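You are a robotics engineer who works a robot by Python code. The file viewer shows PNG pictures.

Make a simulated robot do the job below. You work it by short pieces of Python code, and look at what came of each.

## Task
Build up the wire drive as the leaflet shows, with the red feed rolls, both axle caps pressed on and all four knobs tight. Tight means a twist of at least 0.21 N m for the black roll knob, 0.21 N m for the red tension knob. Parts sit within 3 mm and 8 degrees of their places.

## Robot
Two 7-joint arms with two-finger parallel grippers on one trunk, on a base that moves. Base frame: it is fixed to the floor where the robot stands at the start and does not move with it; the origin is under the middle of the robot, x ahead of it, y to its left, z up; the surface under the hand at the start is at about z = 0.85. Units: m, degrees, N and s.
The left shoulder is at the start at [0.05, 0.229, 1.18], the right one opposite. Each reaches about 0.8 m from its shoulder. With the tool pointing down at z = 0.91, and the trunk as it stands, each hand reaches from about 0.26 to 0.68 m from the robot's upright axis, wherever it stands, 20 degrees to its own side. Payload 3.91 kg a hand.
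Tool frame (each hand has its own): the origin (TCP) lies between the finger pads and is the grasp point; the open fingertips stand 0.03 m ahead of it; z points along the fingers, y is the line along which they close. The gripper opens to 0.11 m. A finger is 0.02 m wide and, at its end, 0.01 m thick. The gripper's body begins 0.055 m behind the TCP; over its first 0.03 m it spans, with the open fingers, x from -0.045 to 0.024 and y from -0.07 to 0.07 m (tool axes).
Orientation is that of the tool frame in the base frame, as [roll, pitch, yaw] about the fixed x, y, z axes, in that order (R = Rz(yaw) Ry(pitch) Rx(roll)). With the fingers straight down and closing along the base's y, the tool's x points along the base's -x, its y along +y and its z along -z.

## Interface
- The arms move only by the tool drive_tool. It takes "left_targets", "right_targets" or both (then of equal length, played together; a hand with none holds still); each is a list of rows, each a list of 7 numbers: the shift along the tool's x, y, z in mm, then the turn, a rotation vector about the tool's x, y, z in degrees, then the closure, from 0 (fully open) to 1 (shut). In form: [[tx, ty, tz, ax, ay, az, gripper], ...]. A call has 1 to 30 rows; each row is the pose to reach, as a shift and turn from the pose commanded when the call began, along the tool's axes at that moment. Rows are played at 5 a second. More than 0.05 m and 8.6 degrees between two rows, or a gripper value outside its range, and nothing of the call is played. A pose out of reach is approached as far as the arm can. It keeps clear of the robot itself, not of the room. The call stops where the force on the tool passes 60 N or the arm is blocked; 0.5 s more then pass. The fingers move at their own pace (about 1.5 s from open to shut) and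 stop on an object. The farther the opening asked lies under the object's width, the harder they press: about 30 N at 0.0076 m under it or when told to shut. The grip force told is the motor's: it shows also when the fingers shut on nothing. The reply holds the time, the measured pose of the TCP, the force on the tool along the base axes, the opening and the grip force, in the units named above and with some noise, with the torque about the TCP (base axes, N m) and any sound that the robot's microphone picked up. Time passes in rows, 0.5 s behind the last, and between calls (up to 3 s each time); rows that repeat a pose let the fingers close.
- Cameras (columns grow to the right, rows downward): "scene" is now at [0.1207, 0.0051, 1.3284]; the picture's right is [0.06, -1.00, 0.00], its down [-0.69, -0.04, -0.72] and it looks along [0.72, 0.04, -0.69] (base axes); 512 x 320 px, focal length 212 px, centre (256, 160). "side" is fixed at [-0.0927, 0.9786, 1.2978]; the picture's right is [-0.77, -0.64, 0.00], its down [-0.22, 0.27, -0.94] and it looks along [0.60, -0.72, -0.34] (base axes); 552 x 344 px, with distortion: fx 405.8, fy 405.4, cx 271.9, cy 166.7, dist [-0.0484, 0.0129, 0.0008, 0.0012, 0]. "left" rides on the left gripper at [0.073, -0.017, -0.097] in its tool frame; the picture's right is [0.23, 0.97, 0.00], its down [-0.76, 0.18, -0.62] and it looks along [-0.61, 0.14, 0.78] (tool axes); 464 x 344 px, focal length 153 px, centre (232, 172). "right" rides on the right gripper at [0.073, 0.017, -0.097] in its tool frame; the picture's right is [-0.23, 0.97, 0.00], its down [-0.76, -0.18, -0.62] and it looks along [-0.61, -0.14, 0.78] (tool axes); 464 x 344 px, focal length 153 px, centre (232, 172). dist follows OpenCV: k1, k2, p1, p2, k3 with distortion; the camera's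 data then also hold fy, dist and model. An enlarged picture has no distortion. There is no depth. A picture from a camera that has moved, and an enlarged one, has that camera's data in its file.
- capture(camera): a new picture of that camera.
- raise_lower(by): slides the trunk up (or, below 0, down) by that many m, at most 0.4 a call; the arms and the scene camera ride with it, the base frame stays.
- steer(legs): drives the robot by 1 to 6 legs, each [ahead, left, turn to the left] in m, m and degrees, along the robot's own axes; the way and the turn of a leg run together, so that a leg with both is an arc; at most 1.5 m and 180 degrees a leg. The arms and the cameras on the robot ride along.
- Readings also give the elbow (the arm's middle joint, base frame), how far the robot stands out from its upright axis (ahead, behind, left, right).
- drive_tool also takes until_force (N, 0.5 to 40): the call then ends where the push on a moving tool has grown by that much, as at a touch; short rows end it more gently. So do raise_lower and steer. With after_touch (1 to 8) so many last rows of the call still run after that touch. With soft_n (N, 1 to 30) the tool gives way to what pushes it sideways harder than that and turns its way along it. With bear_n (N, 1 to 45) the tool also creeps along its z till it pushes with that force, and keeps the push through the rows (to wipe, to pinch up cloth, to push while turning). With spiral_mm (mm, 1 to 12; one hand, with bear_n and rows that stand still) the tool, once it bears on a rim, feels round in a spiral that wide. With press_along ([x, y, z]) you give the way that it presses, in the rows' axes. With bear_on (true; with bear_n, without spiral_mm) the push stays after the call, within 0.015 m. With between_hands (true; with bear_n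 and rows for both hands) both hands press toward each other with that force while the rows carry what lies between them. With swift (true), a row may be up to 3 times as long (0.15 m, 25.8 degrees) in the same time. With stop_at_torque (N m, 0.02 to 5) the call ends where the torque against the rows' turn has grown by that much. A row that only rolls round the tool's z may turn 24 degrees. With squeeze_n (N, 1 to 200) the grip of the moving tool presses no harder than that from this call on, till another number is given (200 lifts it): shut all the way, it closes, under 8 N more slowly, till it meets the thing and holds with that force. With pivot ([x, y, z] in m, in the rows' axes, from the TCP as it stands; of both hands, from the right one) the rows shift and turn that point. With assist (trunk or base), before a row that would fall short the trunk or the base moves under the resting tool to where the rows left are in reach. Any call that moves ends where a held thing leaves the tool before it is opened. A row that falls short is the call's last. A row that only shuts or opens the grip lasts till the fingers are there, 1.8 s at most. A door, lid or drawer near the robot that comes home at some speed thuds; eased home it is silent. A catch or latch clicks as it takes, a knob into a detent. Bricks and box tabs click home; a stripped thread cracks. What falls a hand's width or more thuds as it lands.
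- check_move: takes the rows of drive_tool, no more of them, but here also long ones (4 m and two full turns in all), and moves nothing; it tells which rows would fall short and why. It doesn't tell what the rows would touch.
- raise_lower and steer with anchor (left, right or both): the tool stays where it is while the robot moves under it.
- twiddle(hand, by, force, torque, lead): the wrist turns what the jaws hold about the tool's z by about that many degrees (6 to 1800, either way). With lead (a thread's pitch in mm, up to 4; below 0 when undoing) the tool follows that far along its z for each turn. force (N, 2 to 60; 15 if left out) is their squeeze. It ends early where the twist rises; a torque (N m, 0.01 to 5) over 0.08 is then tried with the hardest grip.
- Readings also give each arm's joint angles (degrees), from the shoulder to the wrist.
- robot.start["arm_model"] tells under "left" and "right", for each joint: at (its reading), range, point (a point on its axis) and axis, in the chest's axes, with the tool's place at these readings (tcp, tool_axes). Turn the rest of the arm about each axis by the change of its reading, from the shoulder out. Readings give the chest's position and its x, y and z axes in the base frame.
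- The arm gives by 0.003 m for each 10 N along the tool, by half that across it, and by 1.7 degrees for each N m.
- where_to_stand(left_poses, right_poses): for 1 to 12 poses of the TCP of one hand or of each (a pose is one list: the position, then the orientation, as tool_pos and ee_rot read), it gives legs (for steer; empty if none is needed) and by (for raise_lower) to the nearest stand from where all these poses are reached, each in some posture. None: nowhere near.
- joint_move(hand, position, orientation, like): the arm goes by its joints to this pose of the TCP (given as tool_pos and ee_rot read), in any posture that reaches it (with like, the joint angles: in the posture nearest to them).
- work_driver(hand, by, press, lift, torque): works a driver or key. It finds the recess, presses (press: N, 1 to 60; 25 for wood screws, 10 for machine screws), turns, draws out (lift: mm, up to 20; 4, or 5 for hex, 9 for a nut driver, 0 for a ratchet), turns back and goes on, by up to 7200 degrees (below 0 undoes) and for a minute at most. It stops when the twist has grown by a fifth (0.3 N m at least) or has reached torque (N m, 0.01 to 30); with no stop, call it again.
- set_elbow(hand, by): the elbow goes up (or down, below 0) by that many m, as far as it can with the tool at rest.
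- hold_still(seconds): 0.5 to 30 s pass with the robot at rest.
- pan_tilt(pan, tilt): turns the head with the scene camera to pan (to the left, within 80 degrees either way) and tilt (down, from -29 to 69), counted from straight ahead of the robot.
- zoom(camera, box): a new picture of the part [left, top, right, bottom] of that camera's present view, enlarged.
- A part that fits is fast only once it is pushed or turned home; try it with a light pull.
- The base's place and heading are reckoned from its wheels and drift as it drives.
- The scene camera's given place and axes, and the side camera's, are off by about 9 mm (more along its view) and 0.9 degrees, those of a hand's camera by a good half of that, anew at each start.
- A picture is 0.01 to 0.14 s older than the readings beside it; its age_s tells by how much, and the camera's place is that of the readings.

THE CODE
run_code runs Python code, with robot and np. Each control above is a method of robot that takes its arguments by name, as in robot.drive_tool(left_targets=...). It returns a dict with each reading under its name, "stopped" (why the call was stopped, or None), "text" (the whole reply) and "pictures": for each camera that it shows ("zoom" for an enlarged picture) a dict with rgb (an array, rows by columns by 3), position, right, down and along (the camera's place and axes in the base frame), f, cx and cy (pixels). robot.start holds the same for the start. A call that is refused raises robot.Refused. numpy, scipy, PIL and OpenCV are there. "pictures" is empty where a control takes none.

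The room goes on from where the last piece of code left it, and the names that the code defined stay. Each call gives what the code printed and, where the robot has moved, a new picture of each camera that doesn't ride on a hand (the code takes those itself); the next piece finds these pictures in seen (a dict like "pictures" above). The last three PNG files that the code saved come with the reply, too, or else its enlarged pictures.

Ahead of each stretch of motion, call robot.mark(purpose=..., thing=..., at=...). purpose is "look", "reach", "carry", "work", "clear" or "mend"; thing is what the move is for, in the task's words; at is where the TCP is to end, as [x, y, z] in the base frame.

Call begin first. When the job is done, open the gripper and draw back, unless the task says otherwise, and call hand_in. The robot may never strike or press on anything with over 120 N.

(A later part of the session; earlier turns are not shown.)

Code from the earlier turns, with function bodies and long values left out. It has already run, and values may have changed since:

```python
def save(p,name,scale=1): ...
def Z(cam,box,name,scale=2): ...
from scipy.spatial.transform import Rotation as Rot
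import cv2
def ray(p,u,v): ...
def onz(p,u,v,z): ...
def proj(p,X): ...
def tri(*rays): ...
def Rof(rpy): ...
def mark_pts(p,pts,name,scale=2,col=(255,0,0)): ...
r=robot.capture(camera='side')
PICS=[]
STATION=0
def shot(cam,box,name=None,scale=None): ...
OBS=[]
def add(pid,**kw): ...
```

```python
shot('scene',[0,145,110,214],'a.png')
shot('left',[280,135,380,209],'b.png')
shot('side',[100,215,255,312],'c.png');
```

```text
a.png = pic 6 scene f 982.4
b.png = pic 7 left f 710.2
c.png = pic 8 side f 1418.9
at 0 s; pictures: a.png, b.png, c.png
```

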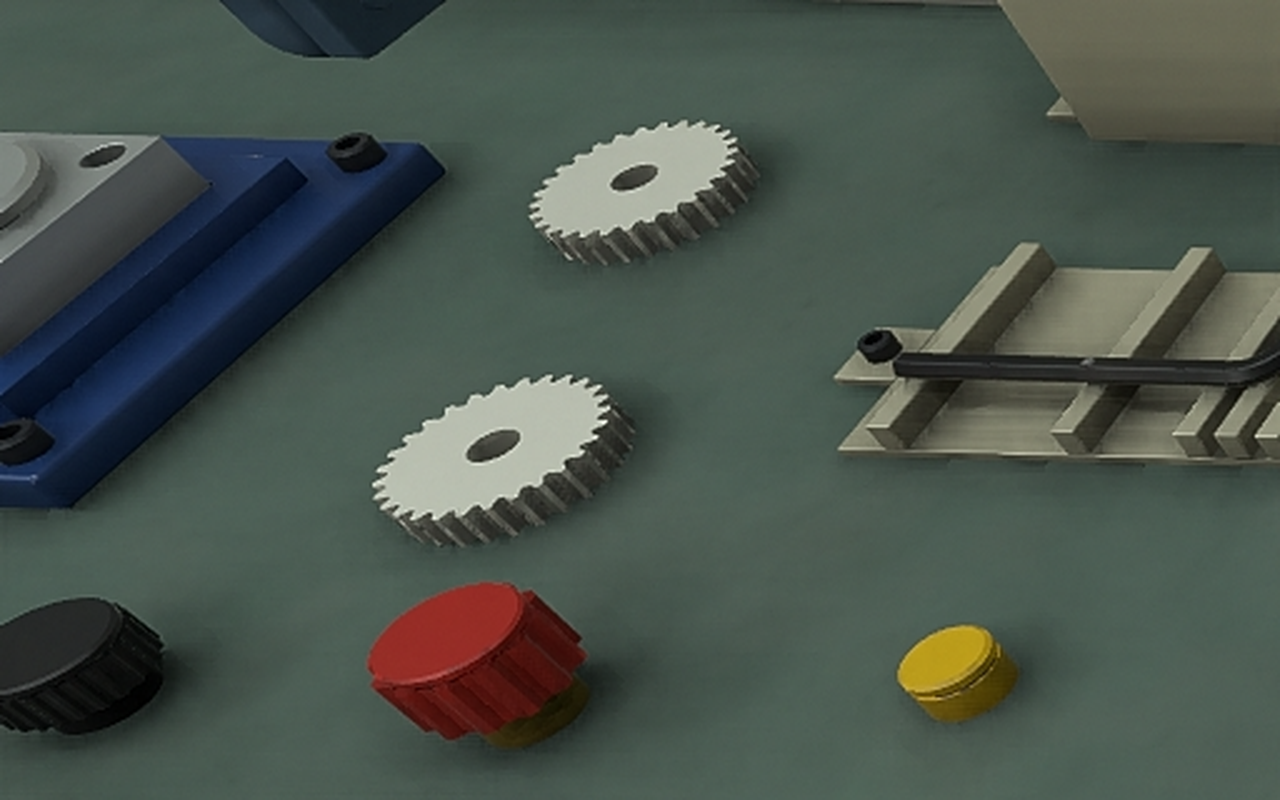

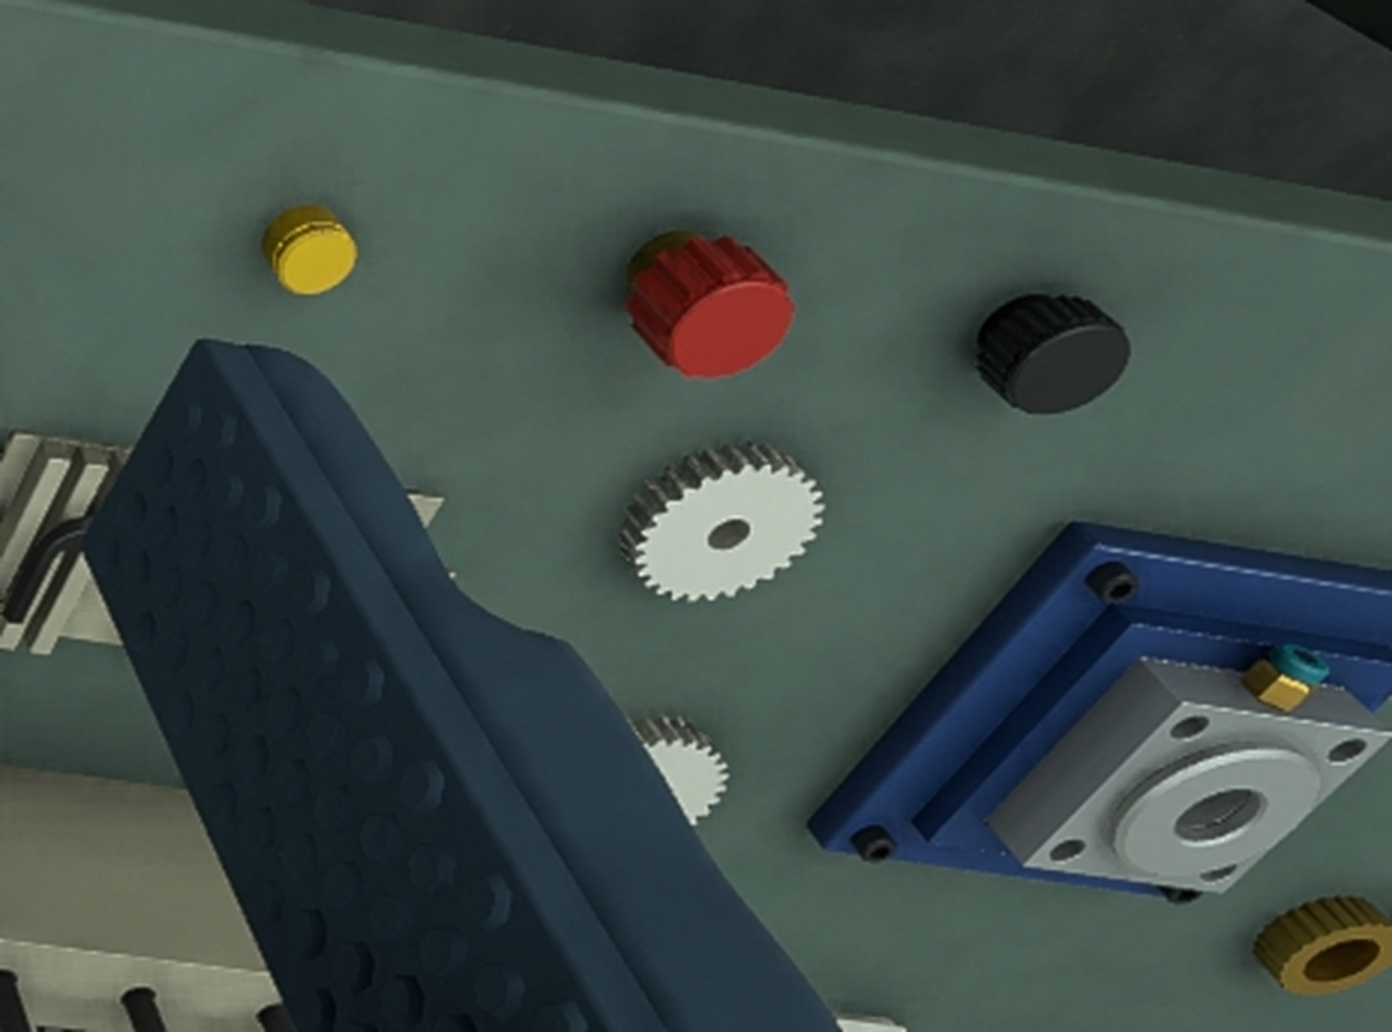

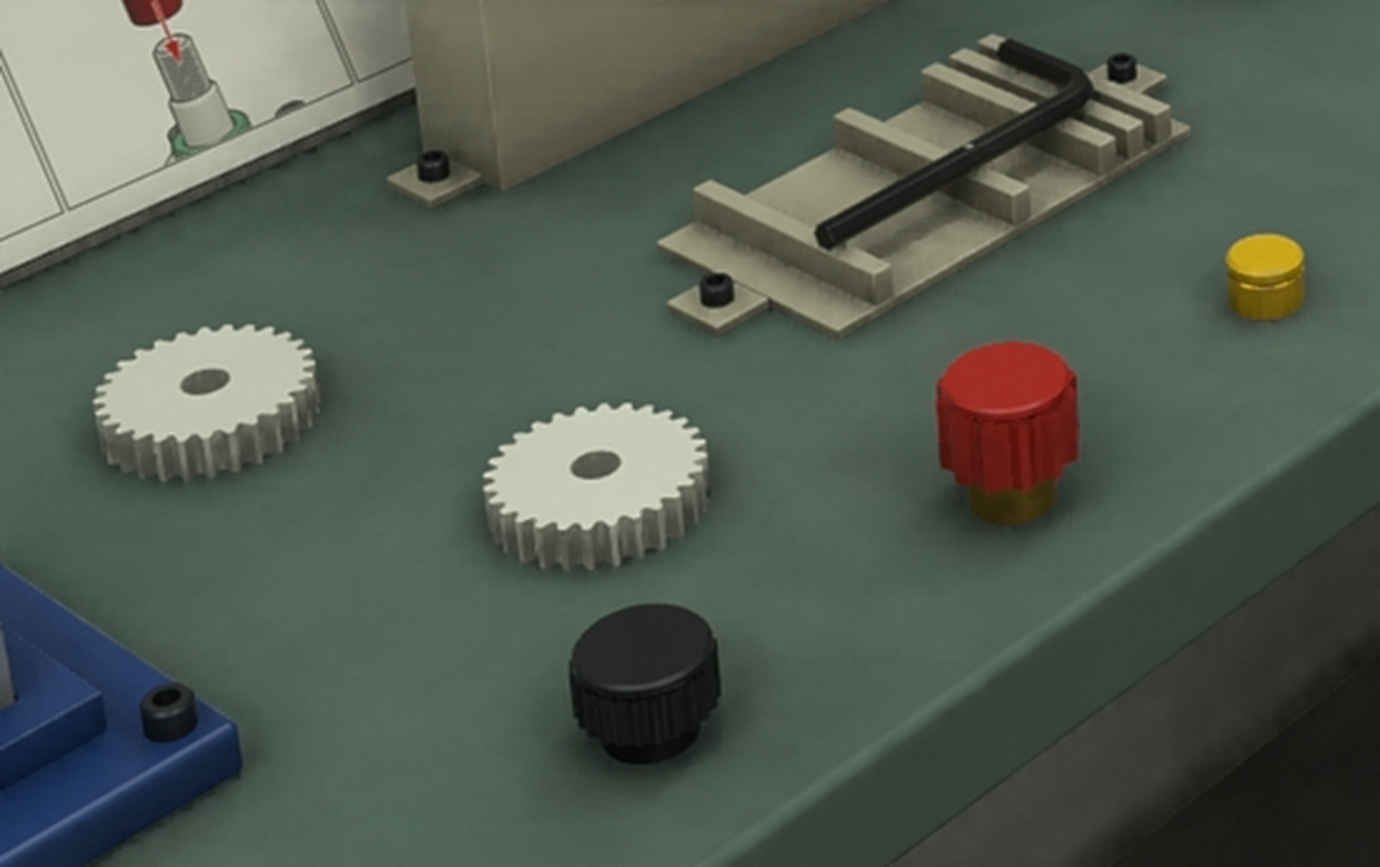

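```python
add(3,red1=(140,388),blue1=(431,324),red2=(804,101),pr1=(897,610),pr2=(1039,350),cap2=(635,619),rk2=(204,679),tube=(737,161),blue2=(1246,259),spring1=(1208,737),gbL=(498,213),gbR=(984,226),boltFL=(1211,630),hbR=(105,241),blkhole=(447,24),wgBL=(539,134),wgBR=(602,135),wgFL=(533,153),wgFR=(599,154),ogBL=(859,142),ogBR=(920,143),ogFL=(857,162),ogFR=(922,163))
add(4,red1=(1184,629),blue1=(922,668),red2=(591,876),pr1=(426,300),pr2=(317,573),cap2=(686,323),rk2=(1066,301),tube=(540,769),spring1=(68,100),gbL=(877,783),gbR=(394,721),boltFL=(95,234),hbR=(1239,790),blkhole=(928,985),wgFL=(820,831),wgFR=(756,824),wgBL=(815,855),wgBR=(755,849))
add(5,red1=(353,685),blue1=(485,526),red2=(385,289),pr1=(1256,423),pr2=(980,291),cap2=(1118,523),rk2=(1000,646),tube=(833,72),blue2=(980,188),gbL=(311,474),wgFL=(377,334),wgBL=(345,324),wgBR=(402,301),wgFR=(435,309),mgFL=(521,270),mgBL=(488,262),mgBR=(543,240),mgFR=(574,248),ogFL=(652,214),ogBL=(621,206),ogBR=(672,186),ogFR=(702,193),keyR=(228,851))
add(6,gearA=(634,177),gearB=(494,444),rk1=(446,631),cap1=(945,658),bk1=(46,638),keyL=(875,340),cbBR=(352,145),cbFR=(13,433),chBR=(102,156))
add(7,gearB=(729,534),rk1=(733,329),cap1=(317,262),bk1=(1068,372),cbFR=(1119,586),cbBR=(878,848),chBR=(1067,850))
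add(8,gearA=(205,380),gearB=(595,464),rk1=(1007,376),cap1=(1265,254),bk1=(644,644),keyL=(716,282),keyR=(1121,61),cbFR=(168,697))
shot('left',[160,115,215,165],'a.png')
shot('right',[150,135,215,185],'b.png')
shot('right',[280,105,350,160],'c.png');
```

```text
a.png = pic 9 left f 1053.1
b.png = pic 10 right f 1053.1
c.png = pic 11 right f 957.3
at 0 s; pictures: a.png, b.png, c.png
```

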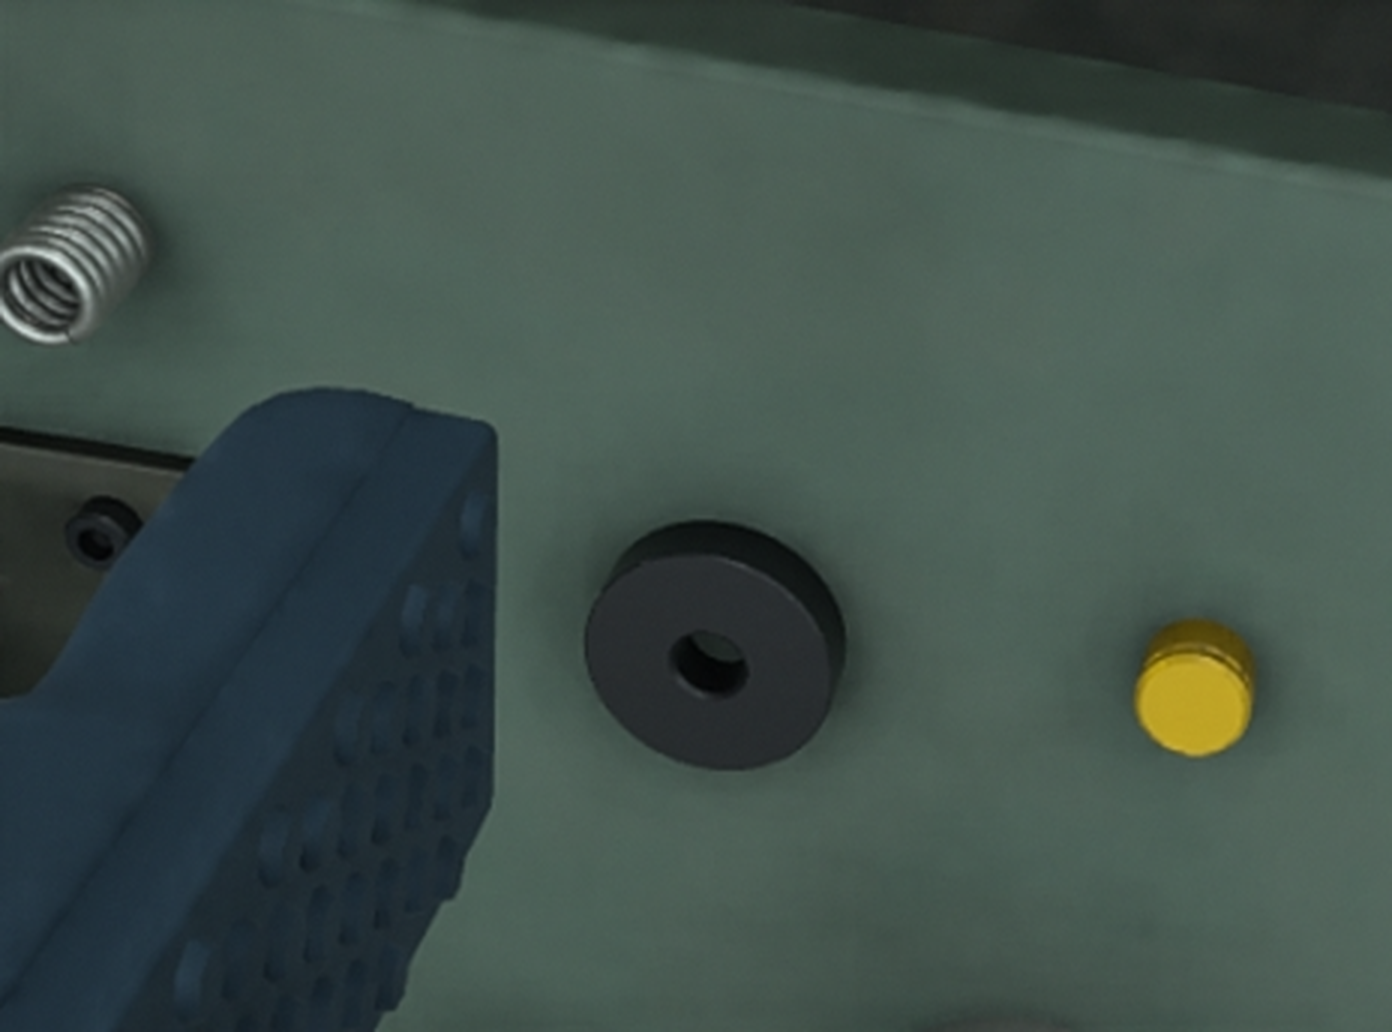

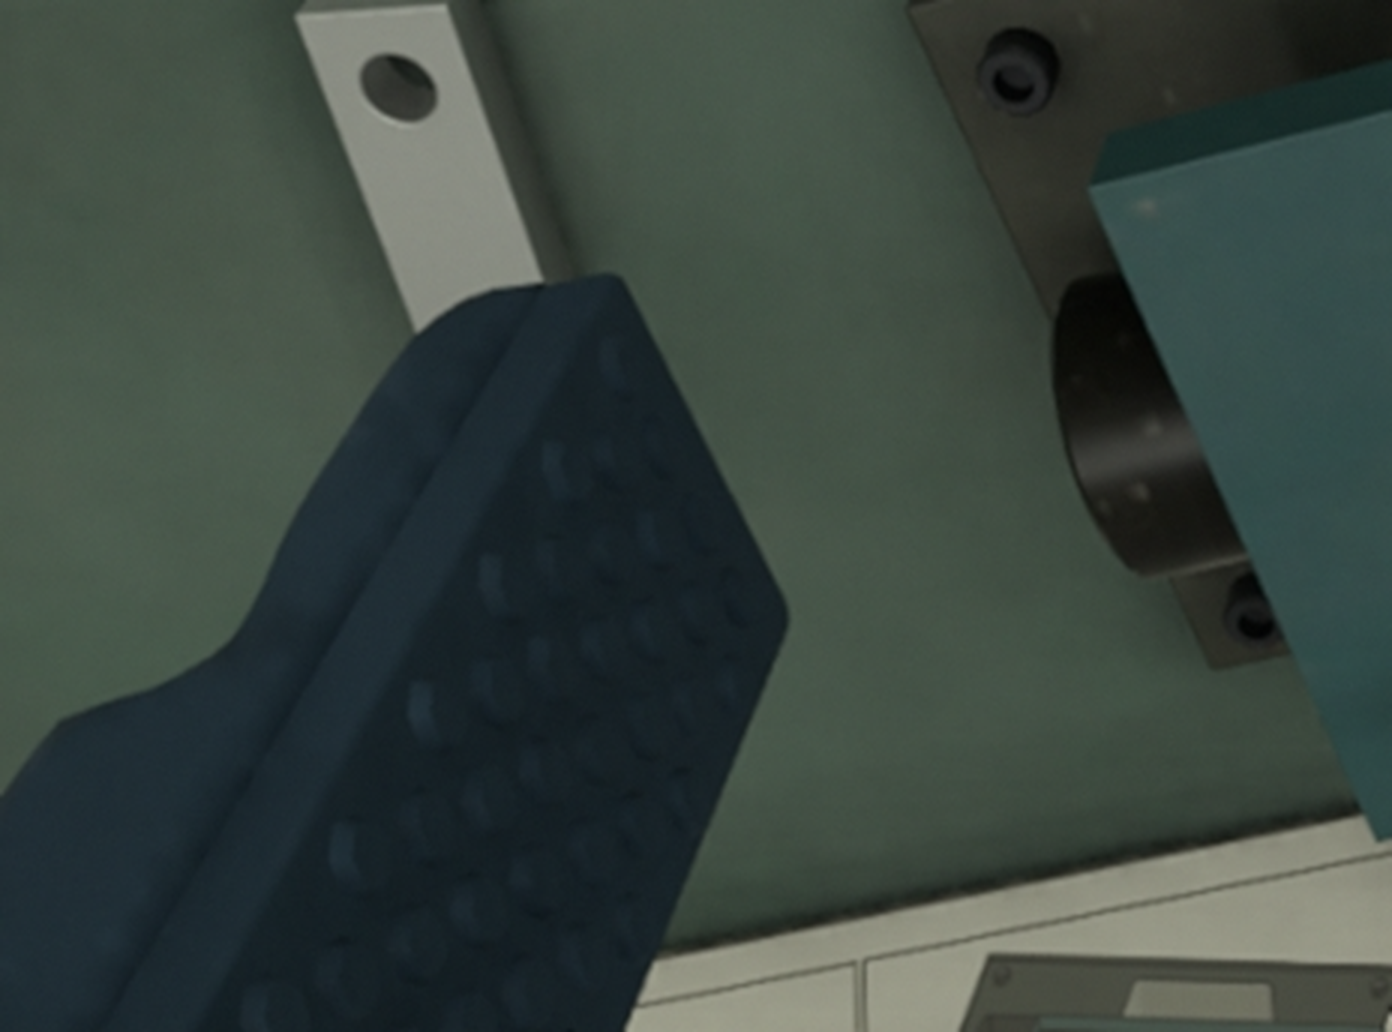

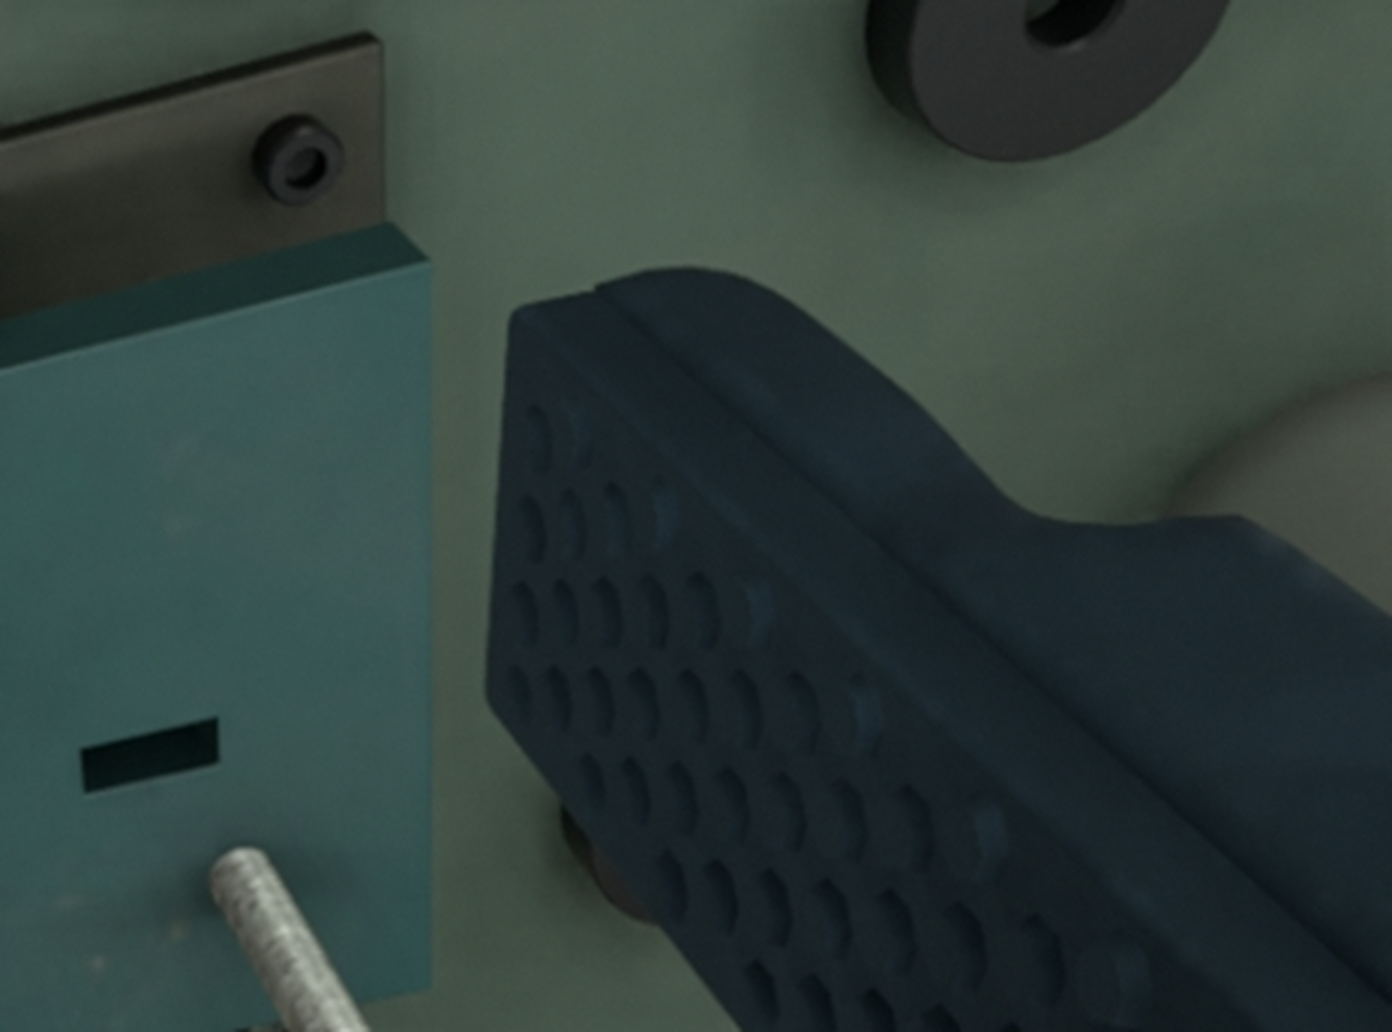

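```python
shot('scene',[362,170,468,226],'a.png')
shot('right',[92,120,192,190],'b.png')
shot('side',[340,50,430,155],'c.png');
```

```text
a.png = pic 12 scene f 1023.2
b.png = pic 13 right f 710.2
c.png = pic 14 side f 1322.2
at 0 s; pictures: a.png, b.png, c.png
```

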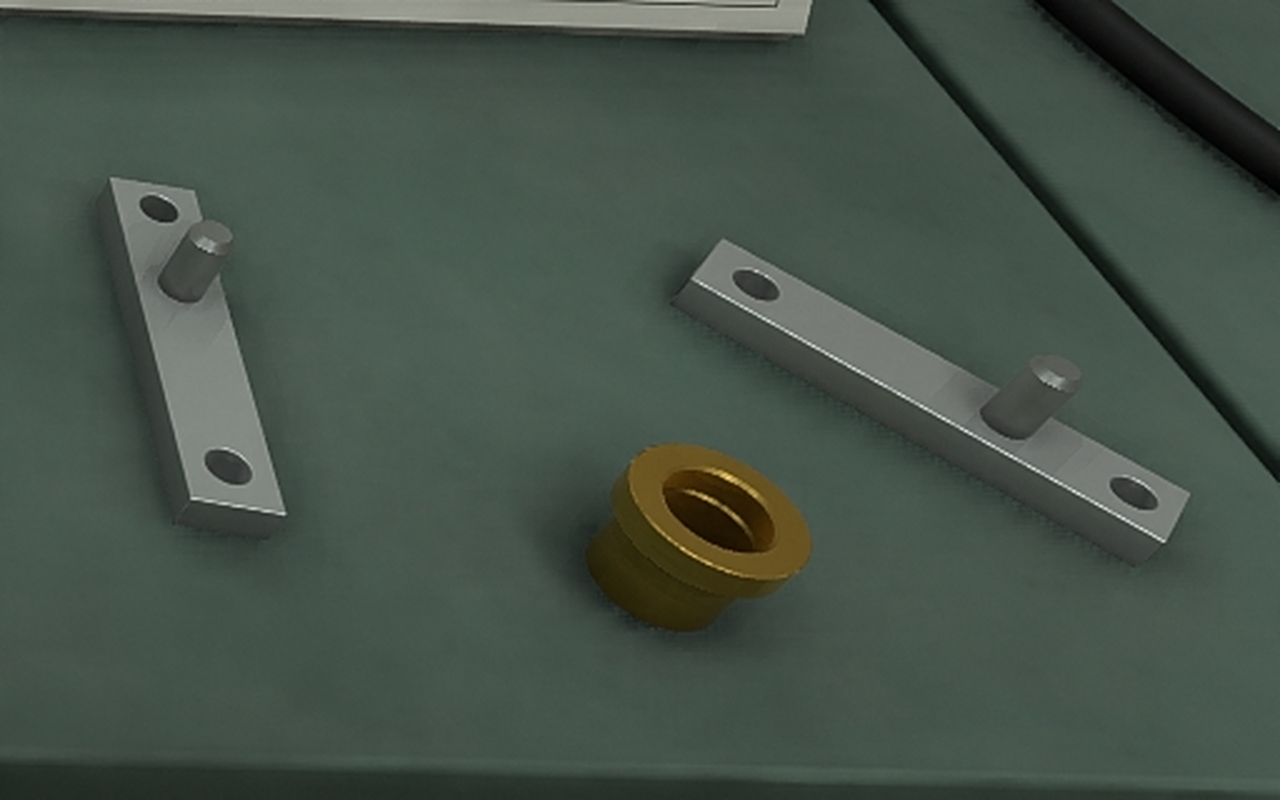

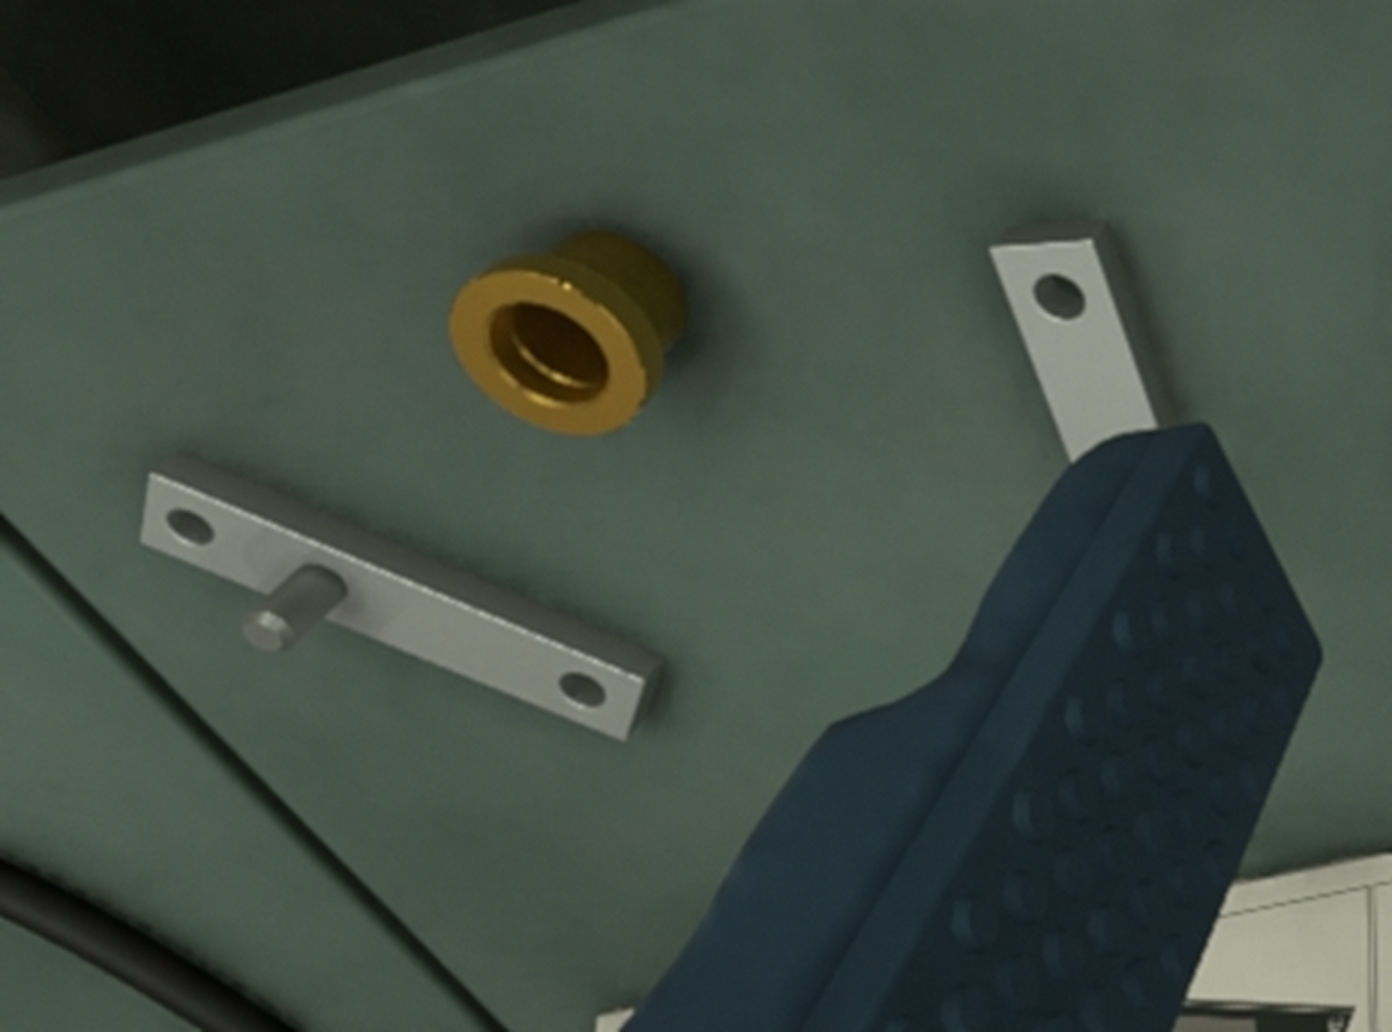

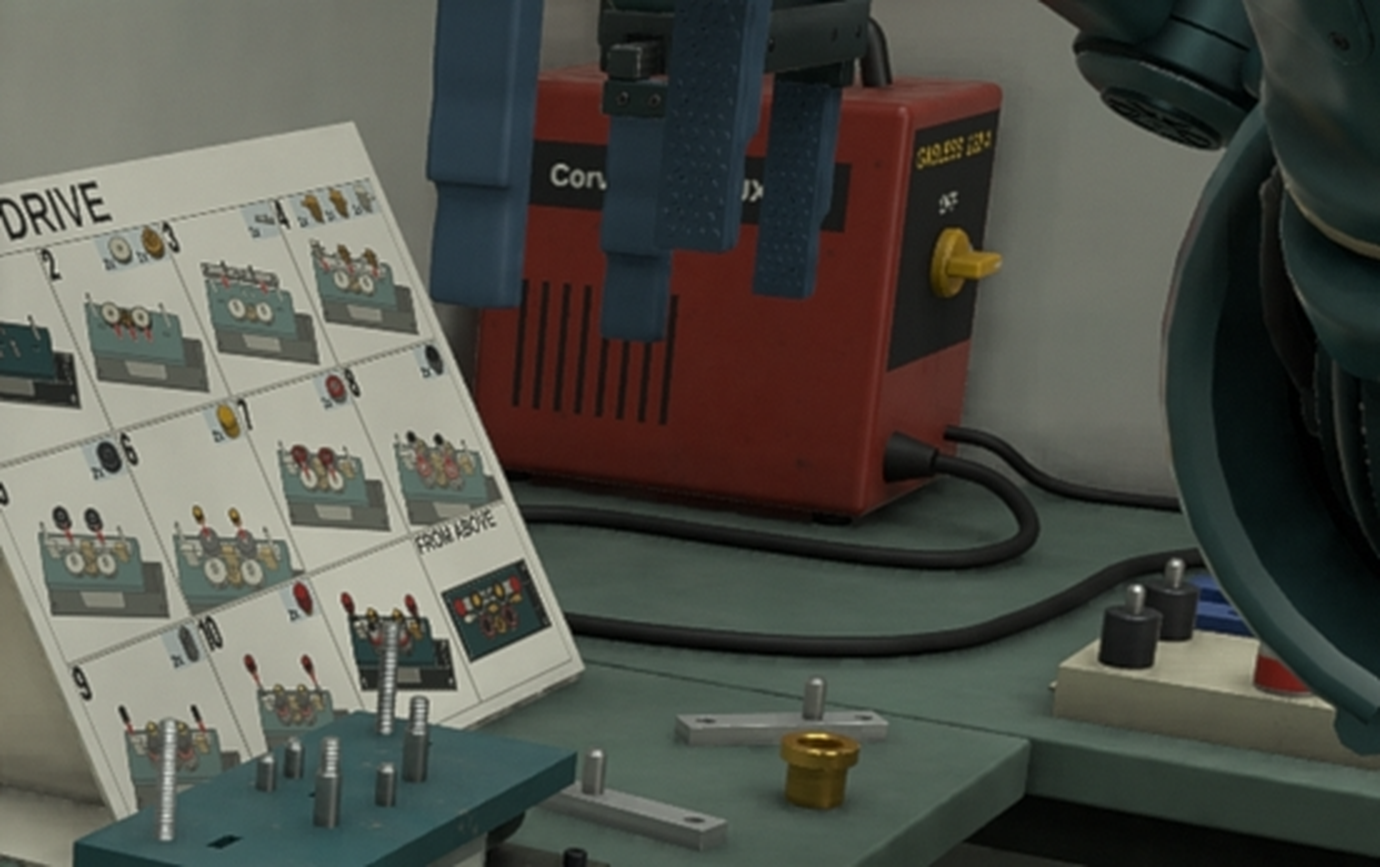

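```python
add(12,l1s=(228,466),l1p=(158,208),l1a=(212,235),l2s=(756,284),l2p=(1134,492),l2a=(1057,371),bush=(719,510),l1c1=(189,498),l1c2=(286,514),l2c1=(692,278),l2c2=(723,238),l2c3=(1164,542),l2c4=(1191,494))
add(13,l1s=(1059,297),l2s=(582,689),l2p=(190,526),l2a=(266,632),bush=(549,352),l1c1=(1093,239),l1c2=(990,249),l2c1=(644,680),l2c2=(626,742),l2c3=(150,474),l2c4=(140,541))
add(14,l1s=(693,819),l2s=(706,720),l2p=(861,716),l2a=(816,681),l1a=(595,753),bush=(820,745),studR=(391,623))
add(10,boltFR=(1014,80),pFR=(1090,186)); add(11,boltFL=(306,165),pFL=(431,261))
TOBS=[]  # (pic, hand, sx, sy, width, u, v, toolpose)
def camtool(p):
    # tool pose from a hand picture's nominal camera pose
    s=-1 if p['cam']=='left' else 1
    Rm,tm=MOUNT[p['cam']]
    Rc=np.column_stack([p['right'],p['down'],p['along']]); Rc=Rot.from_matrix(Rc).as_matrix()
    R=Rc@Rm.T; return np.array(p['position'])-R@tm,R
def mk_mount(s):
    a=np.radians(13.1); t=np.radians(38.45)
    out=np.array([np.cos(a),s*np.sin(a),0]); right=np.array([-s*np.sin(a),np.cos(a),0])
    along=-np.sin(t)*out+np.cos(t)*np.array([0,0,1.]); down=np.cross(along,right)
    return np.column_stack([right,down,along]),np.array([0.073,s*0.017,-0.097])
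MOUNT={'left':mk_mount(-1),'right':mk_mount(1)}
TP0={'left':camtool(PICS[4]),'right':camtool(PICS[1])}
for h in TP0: print(h,TP0[h][0],Rot.from_matrix(TP0[h][1]).as_euler('xyz',degrees=True))
def addt(pid,hand,w,pose,**kw):
    s=PICS[pid]['scale']
    for k,(u,v) in kw.items():
        sy=1 if k[0]=='p' else -1; sx=1 if k[1]=='p' else -1   # first letter: finger side (y), second: x
        TOBS.append((pid,hand,sx,sy,w,u/s,v/s,pose))
addt(9,'left',0.11,TP0['left'],mp=(497,426),mm=(492,806)); addt(7,'left',0.11,TP0['left'],pp=(200,337),pm=(81,543))
addt(10,'right',0.11,TP0['right'],mp=(621,273),mm=(793,618)); addt(11,'right',0.11,TP0['right'],pp=(511,308),pm=(484,700))
addt(14,'right',0.11,TP0['right'],mm=(753,294),mp=(807,298)); addt(14,'left',0.11,TP0['left'],mm=(657,247),mp=(729,252))
shot('scene',[0,105,86,159],'a.png')
shot('scene',[290,100,400,165],'b.png')
shot('scene',[100,110,186,164],'c.png');
```

```text
left [0.2895 0.1996 1.2003] [-179.9874   -0.0446  179.9598]
right [ 0.3985 -0.1184  1.1392] [179.9636   0.0992 179.9459]
a.png = pic 15 scene f 1255.3
b.png = pic 16 scene f 986.0
c.png = pic 17 scene f 1255.3
at 0 s; pictures: a.png, b.png, c.png
```

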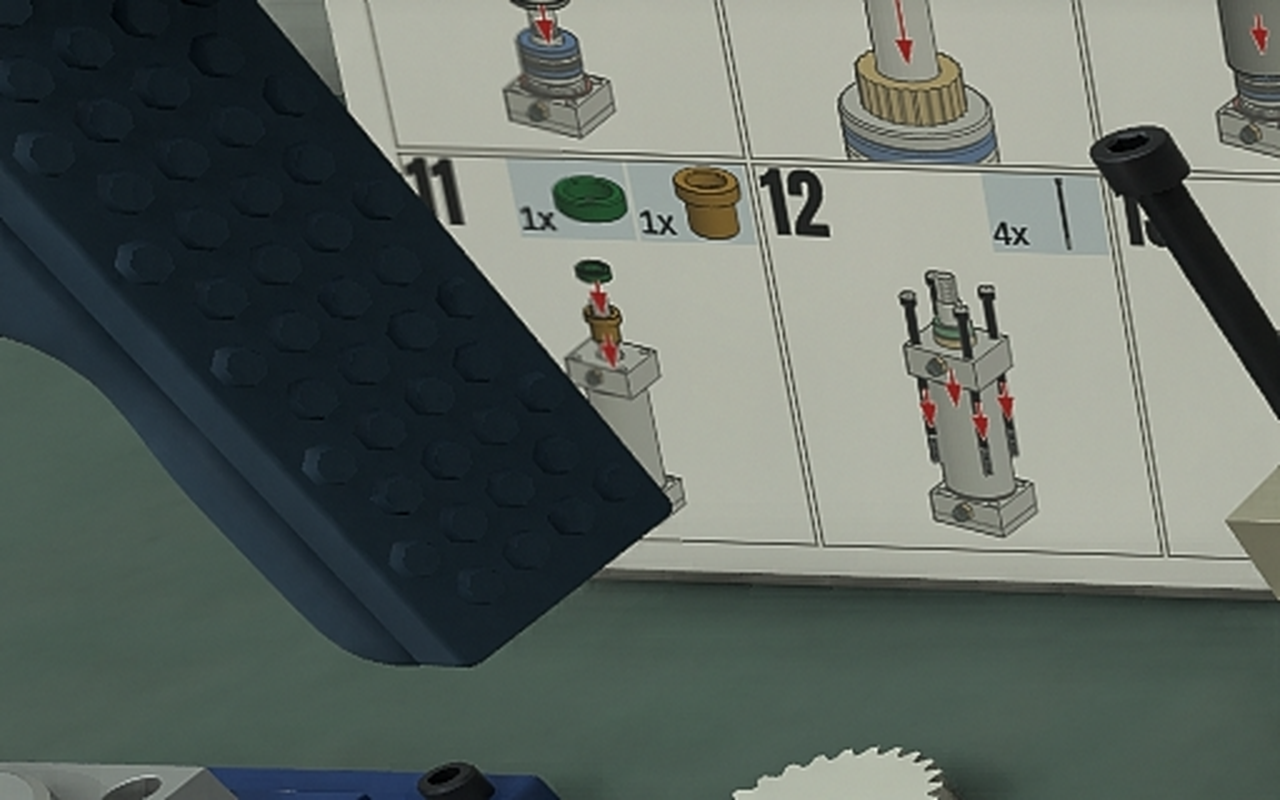

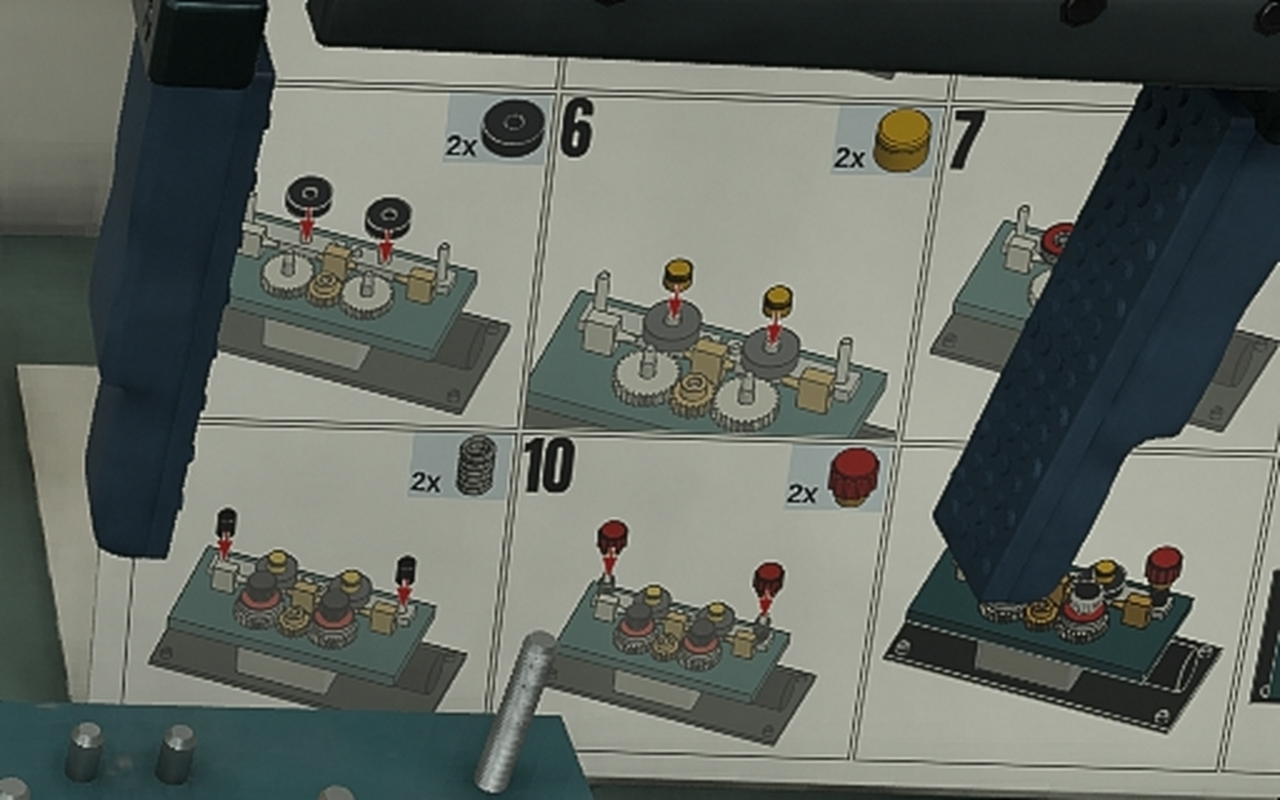

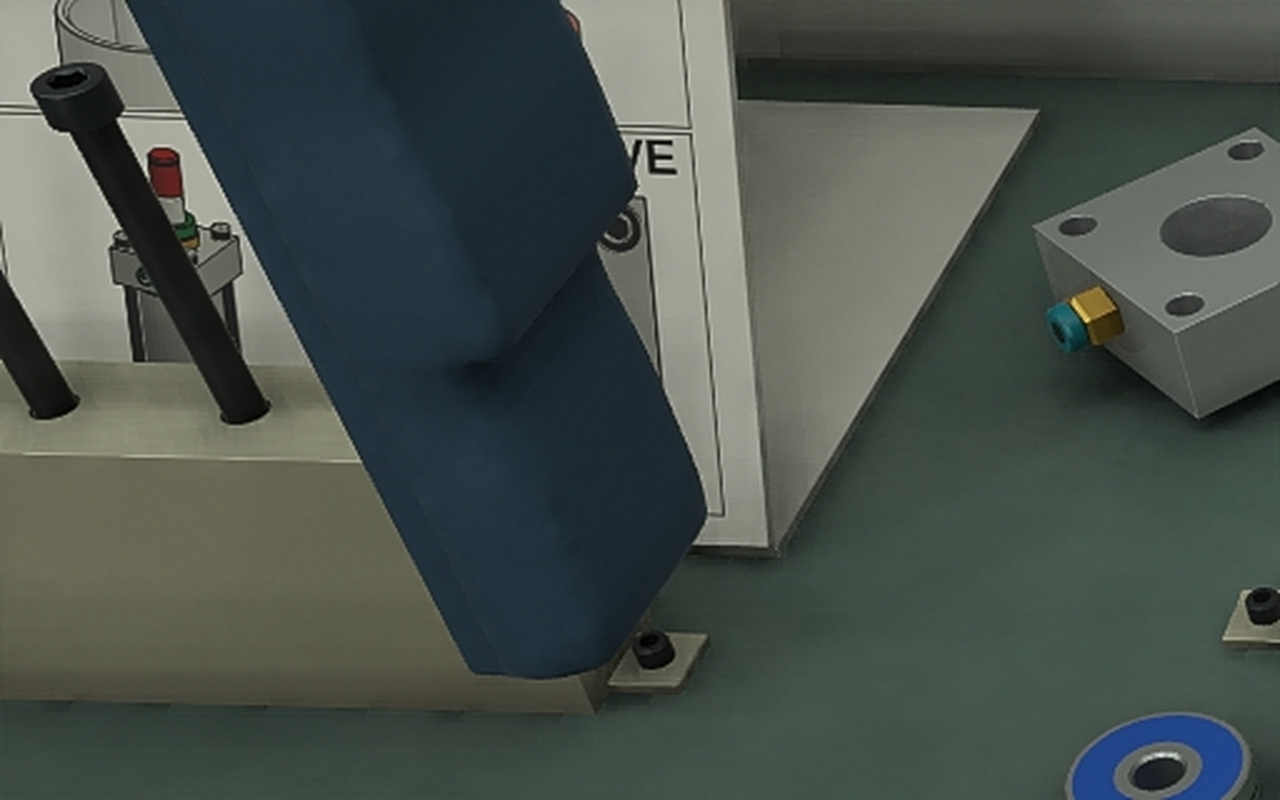

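```python
addt(15,'left',0.11,TP0['left'],pp=(470,668),pm=(675,509))
addt(16,'right',0.11,TP0['right'],mp=(981,603),mm=(933,516),pp=(166,559))
addt(17,'left',0.11,TP0['left'],mp=(472,673))
from scipy.optimize import least_squares
CAMS=['scene','side','left','right']
for p in PICS: p.setdefault('mom',0)
GROUPS=[['pFL','pFR','pBL','pBR']+['s'+a+b+c for a in 'LMR' for b in 'FB' for c in 'LR'],['pFLb','pFRb'],['studL','studR'],['shL','shR'],['pvL','pvR'],['boltFL','boltFR'],
 ['red1','red2','blue1','blue2'],['pr1','pr2'],['cap1','cap2'],['rk1','rk2'],['gearA','gearB'],['gbL','gbR','hbR','keyL','keyR'],['cbFR','cbBR'],
 ['l1s','l1p','l2s','l2p','l1c1','l1c2','l2c1','l2c2','l2c3','l2c4'],['l1a','l2a'],[a+b+c for a in('wg','mg','og') for b in 'FB' for c in 'LR']]
CAL={'cam':{c:np.zeros(6) for c in CAMS},'pts':{},'st':{0:np.zeros(3)},'fin':np.array([0.0097,0.0005,0.03]),'mom':{}}
def stT(s):
    # odometry frame of a station -> world
    c,sn=np.cos(s[2]),np.sin(s[2]); return np.array([[c,-sn,0],[sn,c,0],[0,0,1]]),np.array([s[0],s[1],0])
def campose(p,cal=None,world=True):
    cal=cal or CAL
    if 'R0' not in p: p['R0']=Rot.from_matrix(np.column_stack([p['right'],p['down'],p['along']])).as_matrix()
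    R=p['R0'];t=np.array(p['position']);c=cal['cam'][p['cam']]
    t=t+R@c[:3];R=R@cv2.Rodrigues(c[3:].copy())[0]
    m=cal['mom'].get((p['cam'],p.get('mom')))
    if m is not None: t=t+m[:3];R=cv2.Rodrigues(m[3:].copy())[0]@R
    if p['cam']!='side' and world:
        A,b=stT(cal['st'].get(p['st'],np.zeros(3))); R=A@R;t=A@t+b
    return R,t
def cproj(p,X,cal=None,pose=None):
    R,t=pose or campose(p,cal); q=(np.asarray(X)-t)@R
    return np.stack([p['cx']+p['f']*q[...,0]/q[...,2],p['cy']+p['f']*q[...,1]/q[...,2]],-1)
def cray(p,u,v,disp=True):
    if disp:u,v=u/p['scale'],v/p['scale']
    R,t=campose(p); d=R@np.array([(u-p['cx'])/p['f'],(v-p['cy'])/p['f'],1]); return t,d/np.linalg.norm(d)
def conz(p,u,v,z,disp=True):
    o,d=cray(p,u,v,disp); return o+d*(z-o[2])/d[2]
ZFIX={}
def BA(verbose=True,sig=0.8):
    names=sorted({o[1] for o in OBS}); gi={n:g for g,G in enumerate(GROUPS) for n in G}
    cnt={n:len({(PICS[o[0]]['cam'],PICS[o[0]]['mom'] if PICS[o[0]]['cam']!='side' else 0) for o in OBS if o[1]==n}) for n in names}
    for n in names:
        if n not in CAL['pts'] and cnt[n]>=2: CAL['pts'][n]=tri(*[cray(PICS[o[0]],o[2],o[3],False) for o in OBS if o[1]==n])[0]
    for n in names:
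        if n not in CAL['pts'] and n in gi:
            zs=[CAL['pts'][k][2] for k in GROUPS[gi[n]] if k in CAL['pts']]
            if zs: o=[o for o in OBS if o[1]==n][0]; CAL['pts'][n]=conz(PICS[o[0]],o[2],o[3],np.mean(zs),False)
    names=[n for n in names if n in CAL['pts']]
    obs=[o for o in OBS if o[1] in names]
    used=sorted({o[0] for o in obs}|{o[0] for o in TOBS})
    sts=sorted({PICS[i]['st'] for i in used}-{0}); moms=sorted({(PICS[i]['cam'],PICS[i]['mom']) for i in used if PICS[i]['cam']!='side'})
    x0=np.concatenate([CAL['cam'][c] for c in CAMS]+[CAL['fin']]+[CAL['st'].get(s,np.zeros(3)) for s in sts]+[CAL['mom'].get(m,np.zeros(6)) for m in moms]+[CAL['pts'][n] for n in names])
    def unp(x):
        cal={'cam':{c:x[6*i:6*i+6] for i,c in enumerate(CAMS)},'fin':x[24:27]};k=27
        cal['st']={0:np.zeros(3)}
        for s in sts: cal['st'][s]=x[k:k+3];k+=3
        cal['mom']={}
        for m in moms: cal['mom'][m]=x[k:k+6];k+=6
        cal['P']=x[k:].reshape(-1,3); return cal
    ni={n:i for i,n in enumerate(names)}
    byp={i:([ni[o[1]] for o in obs if o[0]==i],np.array([[o[2],o[3]] for o in obs if o[0]==i]),[o[1] for o in obs if o[0]==i]) for i in used}
    grp=[[ni[n] for n in G if n in ni] for G in GROUPS]; grp=[g for g in grp if len(g)>1]
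    def res(x,lab=None):
        cal=unp(x);r=[];P=cal['P'];poses={i:campose(PICS[i],cal) for i in used}
        for i in used:
            idx,uv,nm=byp[i]
            if idx:
                e=(cproj(PICS[i],P[idx],pose=poses[i])-uv)/sig; r.append(e.ravel())
                if lab is not None: lab+=[(i,n,ee*sig) for n,ee in zip(nm,e)]
        a,e_,zt=cal['fin']
        for (i,h,sx,sy,w,u,v,(T,R)) in TOBS:
            p=PICS[i]; L=np.array([sx*a,sy*(w/2+e_),zt])
            if p['cam']==h:
                Rm,tm=MOUNT[h];c=cal['cam'][h]; e=cproj(p,L,pose=(Rm@cv2.Rodrigues(c[3:].copy())[0],tm+Rm@c[:3]))-[u,v]
            else:
                X=T+R@L; m=cal['mom'].get((h,p['mom']))
                if m is not None: X=X+m[:3]
                A,b=stT(cal['st'][p['st']]); e=cproj(p,A@X+b,pose=poses[i])-[u,v]
            r.append(e/(sig*1.3))
            if lab is not None: lab.append((i,(h,sx,sy),e))
        for c in CAMS:
            s=(0.008,0.012) if c in('scene','side') else (0.005,0.007)
            r.append(cal['cam'][c][:3]/s[0]);r.append(cal['cam'][c][3:]/s[1])
        r.append((cal['fin']-[0.0097,0.0005,0.03])/[0.0005,0.0005,0.0007])
        for m in moms: r.append(cal['mom'][m][:3]/0.0005);r.append(cal['mom'][m][3:]/0.0012)
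        for s in sts: r.append(cal['st'][s]/[0.05,0.05,0.05])
        for g in grp: r.append((P[g,2]-P[g,2].mean())/0.00015)
        for n,z in ZFIX.items():
            if n in ni: r.append(np.array([(P[ni[n],2]-z)/0.0003]))
        return np.concatenate(r)
    s=least_squares(res,x0,loss='soft_l1',f_scale=2,x_scale=0.001,max_nfev=30)
    cal=unp(s.x)
    CAL['cam']={c:cal['cam'][c].copy() for c in CAMS};CAL['fin']=cal['fin'].copy();CAL['st'].update({k:v.copy() for k,v in cal['st'].items()});CAL['mom'].update({k:v.copy() for k,v in cal['mom'].items()})
    for n in names: CAL['pts'][n]=cal['P'][ni[n]].copy()
    lab=[];res(s.x,lab)
    if verbose:
        print('rms px',np.sqrt(np.mean([e@e for _,_,e in lab])/2))
        for l in sorted(lab,key=lambda l:-l[2]@l[2])[:6]: print('  ',l)
        sd=np.sqrt(np.diag(np.linalg.inv(s.jac.T@s.jac)))
        for i,c in enumerate(CAMS): print(c,(CAL['cam'][c][:3]*1000).round(1),np.degrees(CAL['cam'][c][3:]).round(2),'sd',(sd[6*i:6*i+3]*1000).round(1),np.degrees(sd[6*i+3:6*i+6]).round(2))
        print('fin',CAL['fin'],'st',{k:(v*[1000,1000,57.3]).round(2) for k,v in CAL['st'].items()})
BA()
P=CAL['pts']
for n in sorted(P): print(n,(P[n]*1000).round(1))
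```

```text
rms px 1.8478938904581752
   (6, 'cbBR', array([ 0.7512, 25.8147]))
   (7, 'cbBR', array([ -2.2902, -21.7717]))
   (7, 'chBR', array([-4.9992, -7.0395]))
   (8, 'cbFR', array([ 1.4123, -6.186 ]))
   (7, 'cbFR', array([2.5675, 3.4234]))
   (6, 'cbFR', array([-2.0031, -3.3737]))
scene [-1.3  4.9 -0.3] [ 0.5   0.28 -0.65] sd [2.3 1.9 2.5] [0.15 0.12 0.1 ]
side [ 0.3 -7.3 17. ] [-0.32 -0.21 -0.  ] sd [3.  2.  6.3] [0.08 0.1  0.11]
left [-5.2 -4.4 -1.9] [0.17 0.19 0.3 ] sd [0.4 0.7 1.2] [0.16 0.13 0.07]
right [-7.9  5.1  7.3] [ 0.25  0.17 -0.21] sd [0.4 0.8 1.1] [0.2  0.13 0.07]
fin [0.0096 0.0005 0.0289] st {0: array([0., 0., 0.])}
bk1 [396.1 647.4 882.2]
blkhole [710.6 303.3 891.1]
blue1 [574.  268.6 871.4]
blue2 [625.6   6.8 871.4]
boltFL [469.9  11.  870. ]
boltFR [ 480.  -229.4  869.9]
bush [ 448.2 -393.9  882.7]
cap1 [411.9 464.  872.2]
cap2 [460.8 173.1 872.1]
cbBR [525.3 690.  883.8]
cbFR [451.9 710.2 883.4]
chBR [483.9 669.3 943.7]
gbL [633.  266.3 868.6]
gbR [639.1  97.6 868.7]
gearA [552.4 644.8 872.4]
gearB [463.1 609.7 872.3]
hbR [608.3 393.1 868.7]
keyL [504.2 547.1 868.7]
keyR [509.5 414.6 868.7]
l1a [ 512.9 -312.2  886.9]
l1c1 [ 458.2 -298.3  861.5]
l1c2 [ 455.7 -318.   861.5]
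l1p [ 544.  -321.2  861.5]
l1s [ 467.4 -310.1  861.6]
l2a [ 487.5 -482.1  886.9]
l2c1 [ 530.3 -439.9  861.5]
l2c2 [ 544.  -453.8  861.5]
l2c3 [ 462.2 -505.9  861.5]
l2c4 [ 475.5 -519.7  861.5]
l2p [ 474.8 -507.2  861.6]
l2s [ 529.3 -454.3  861.6]
mgBL [641.7 193.4 898.7]
mgBR [641.6 172.8 898.7]
mgFL [631.4 192.3 898.7]
mgFR [631.6 172.1 898.7]
ogBL [644.4 139.2 898.7]
ogBR [644.7 118.5 898.7]
ogFL [634.2 138.3 898.6]
ogFR [635.3 116.8 898.6]
pBL [561.6  13.5 918.5]
pBR [ 570.1 -205.   918.6]
pFL [464.5   9.2 918.4]
pFLb [464.5   9.  905.2]
pFR [ 473.4 -209.3  918.4]
pFRb [ 473.3 -209.2  905.1]
pin [497.4 -99.1 933.7]
pr1 [470.5 100.4 870.5]
pr2 [577.5  71.6 870.6]
pvL [541.6 -86.3 932.1]
pvR [ 542.4 -107.7  932.1]
red1 [538.7 348.7 871.5]
red2 [699.7 171.9 871.4]
rk1 [398.7 553.8 890.5]
rk2 [420.5 273.5 890.3]
sLBL [522.  -13.4 918.5]
sLBR [522.9 -29.6 918.5]
sLFL [515.7 -13.6 918.5]
sLFR [516.6 -30.  918.5]
sMBL [525.4 -89.7 918.5]
sMBR [ 526.2 -106.   918.5]
sMFL [519.  -89.9 918.5]
sMFR [ 519.8 -106.2  918.5]
sRBL [ 528.4 -166.1  918.5]
sRBR [ 528.9 -182.3  918.5]
sRFL [ 522.7 -166.5  916.9]
sRFR [ 522.6 -182.5  918.5]
shL [501.9 -63.8 950.8]
shR [ 504.7 -134.2  950.7]
spring1 [427.3   9.9 878.9]
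studL [538.3 -11.  963.5]
studR [ 544.9 -182.9  963.5]
tube [561.6 154.7 956.3]
wgBL [640.2 246.6 898.7]
wgBR [641.1 225.7 898.7]
wgFL [629.7 246.  898.7]
wgFR [630.9 224.3 898.7]
at 0 s; pictures: none, as the robot has not moved
```

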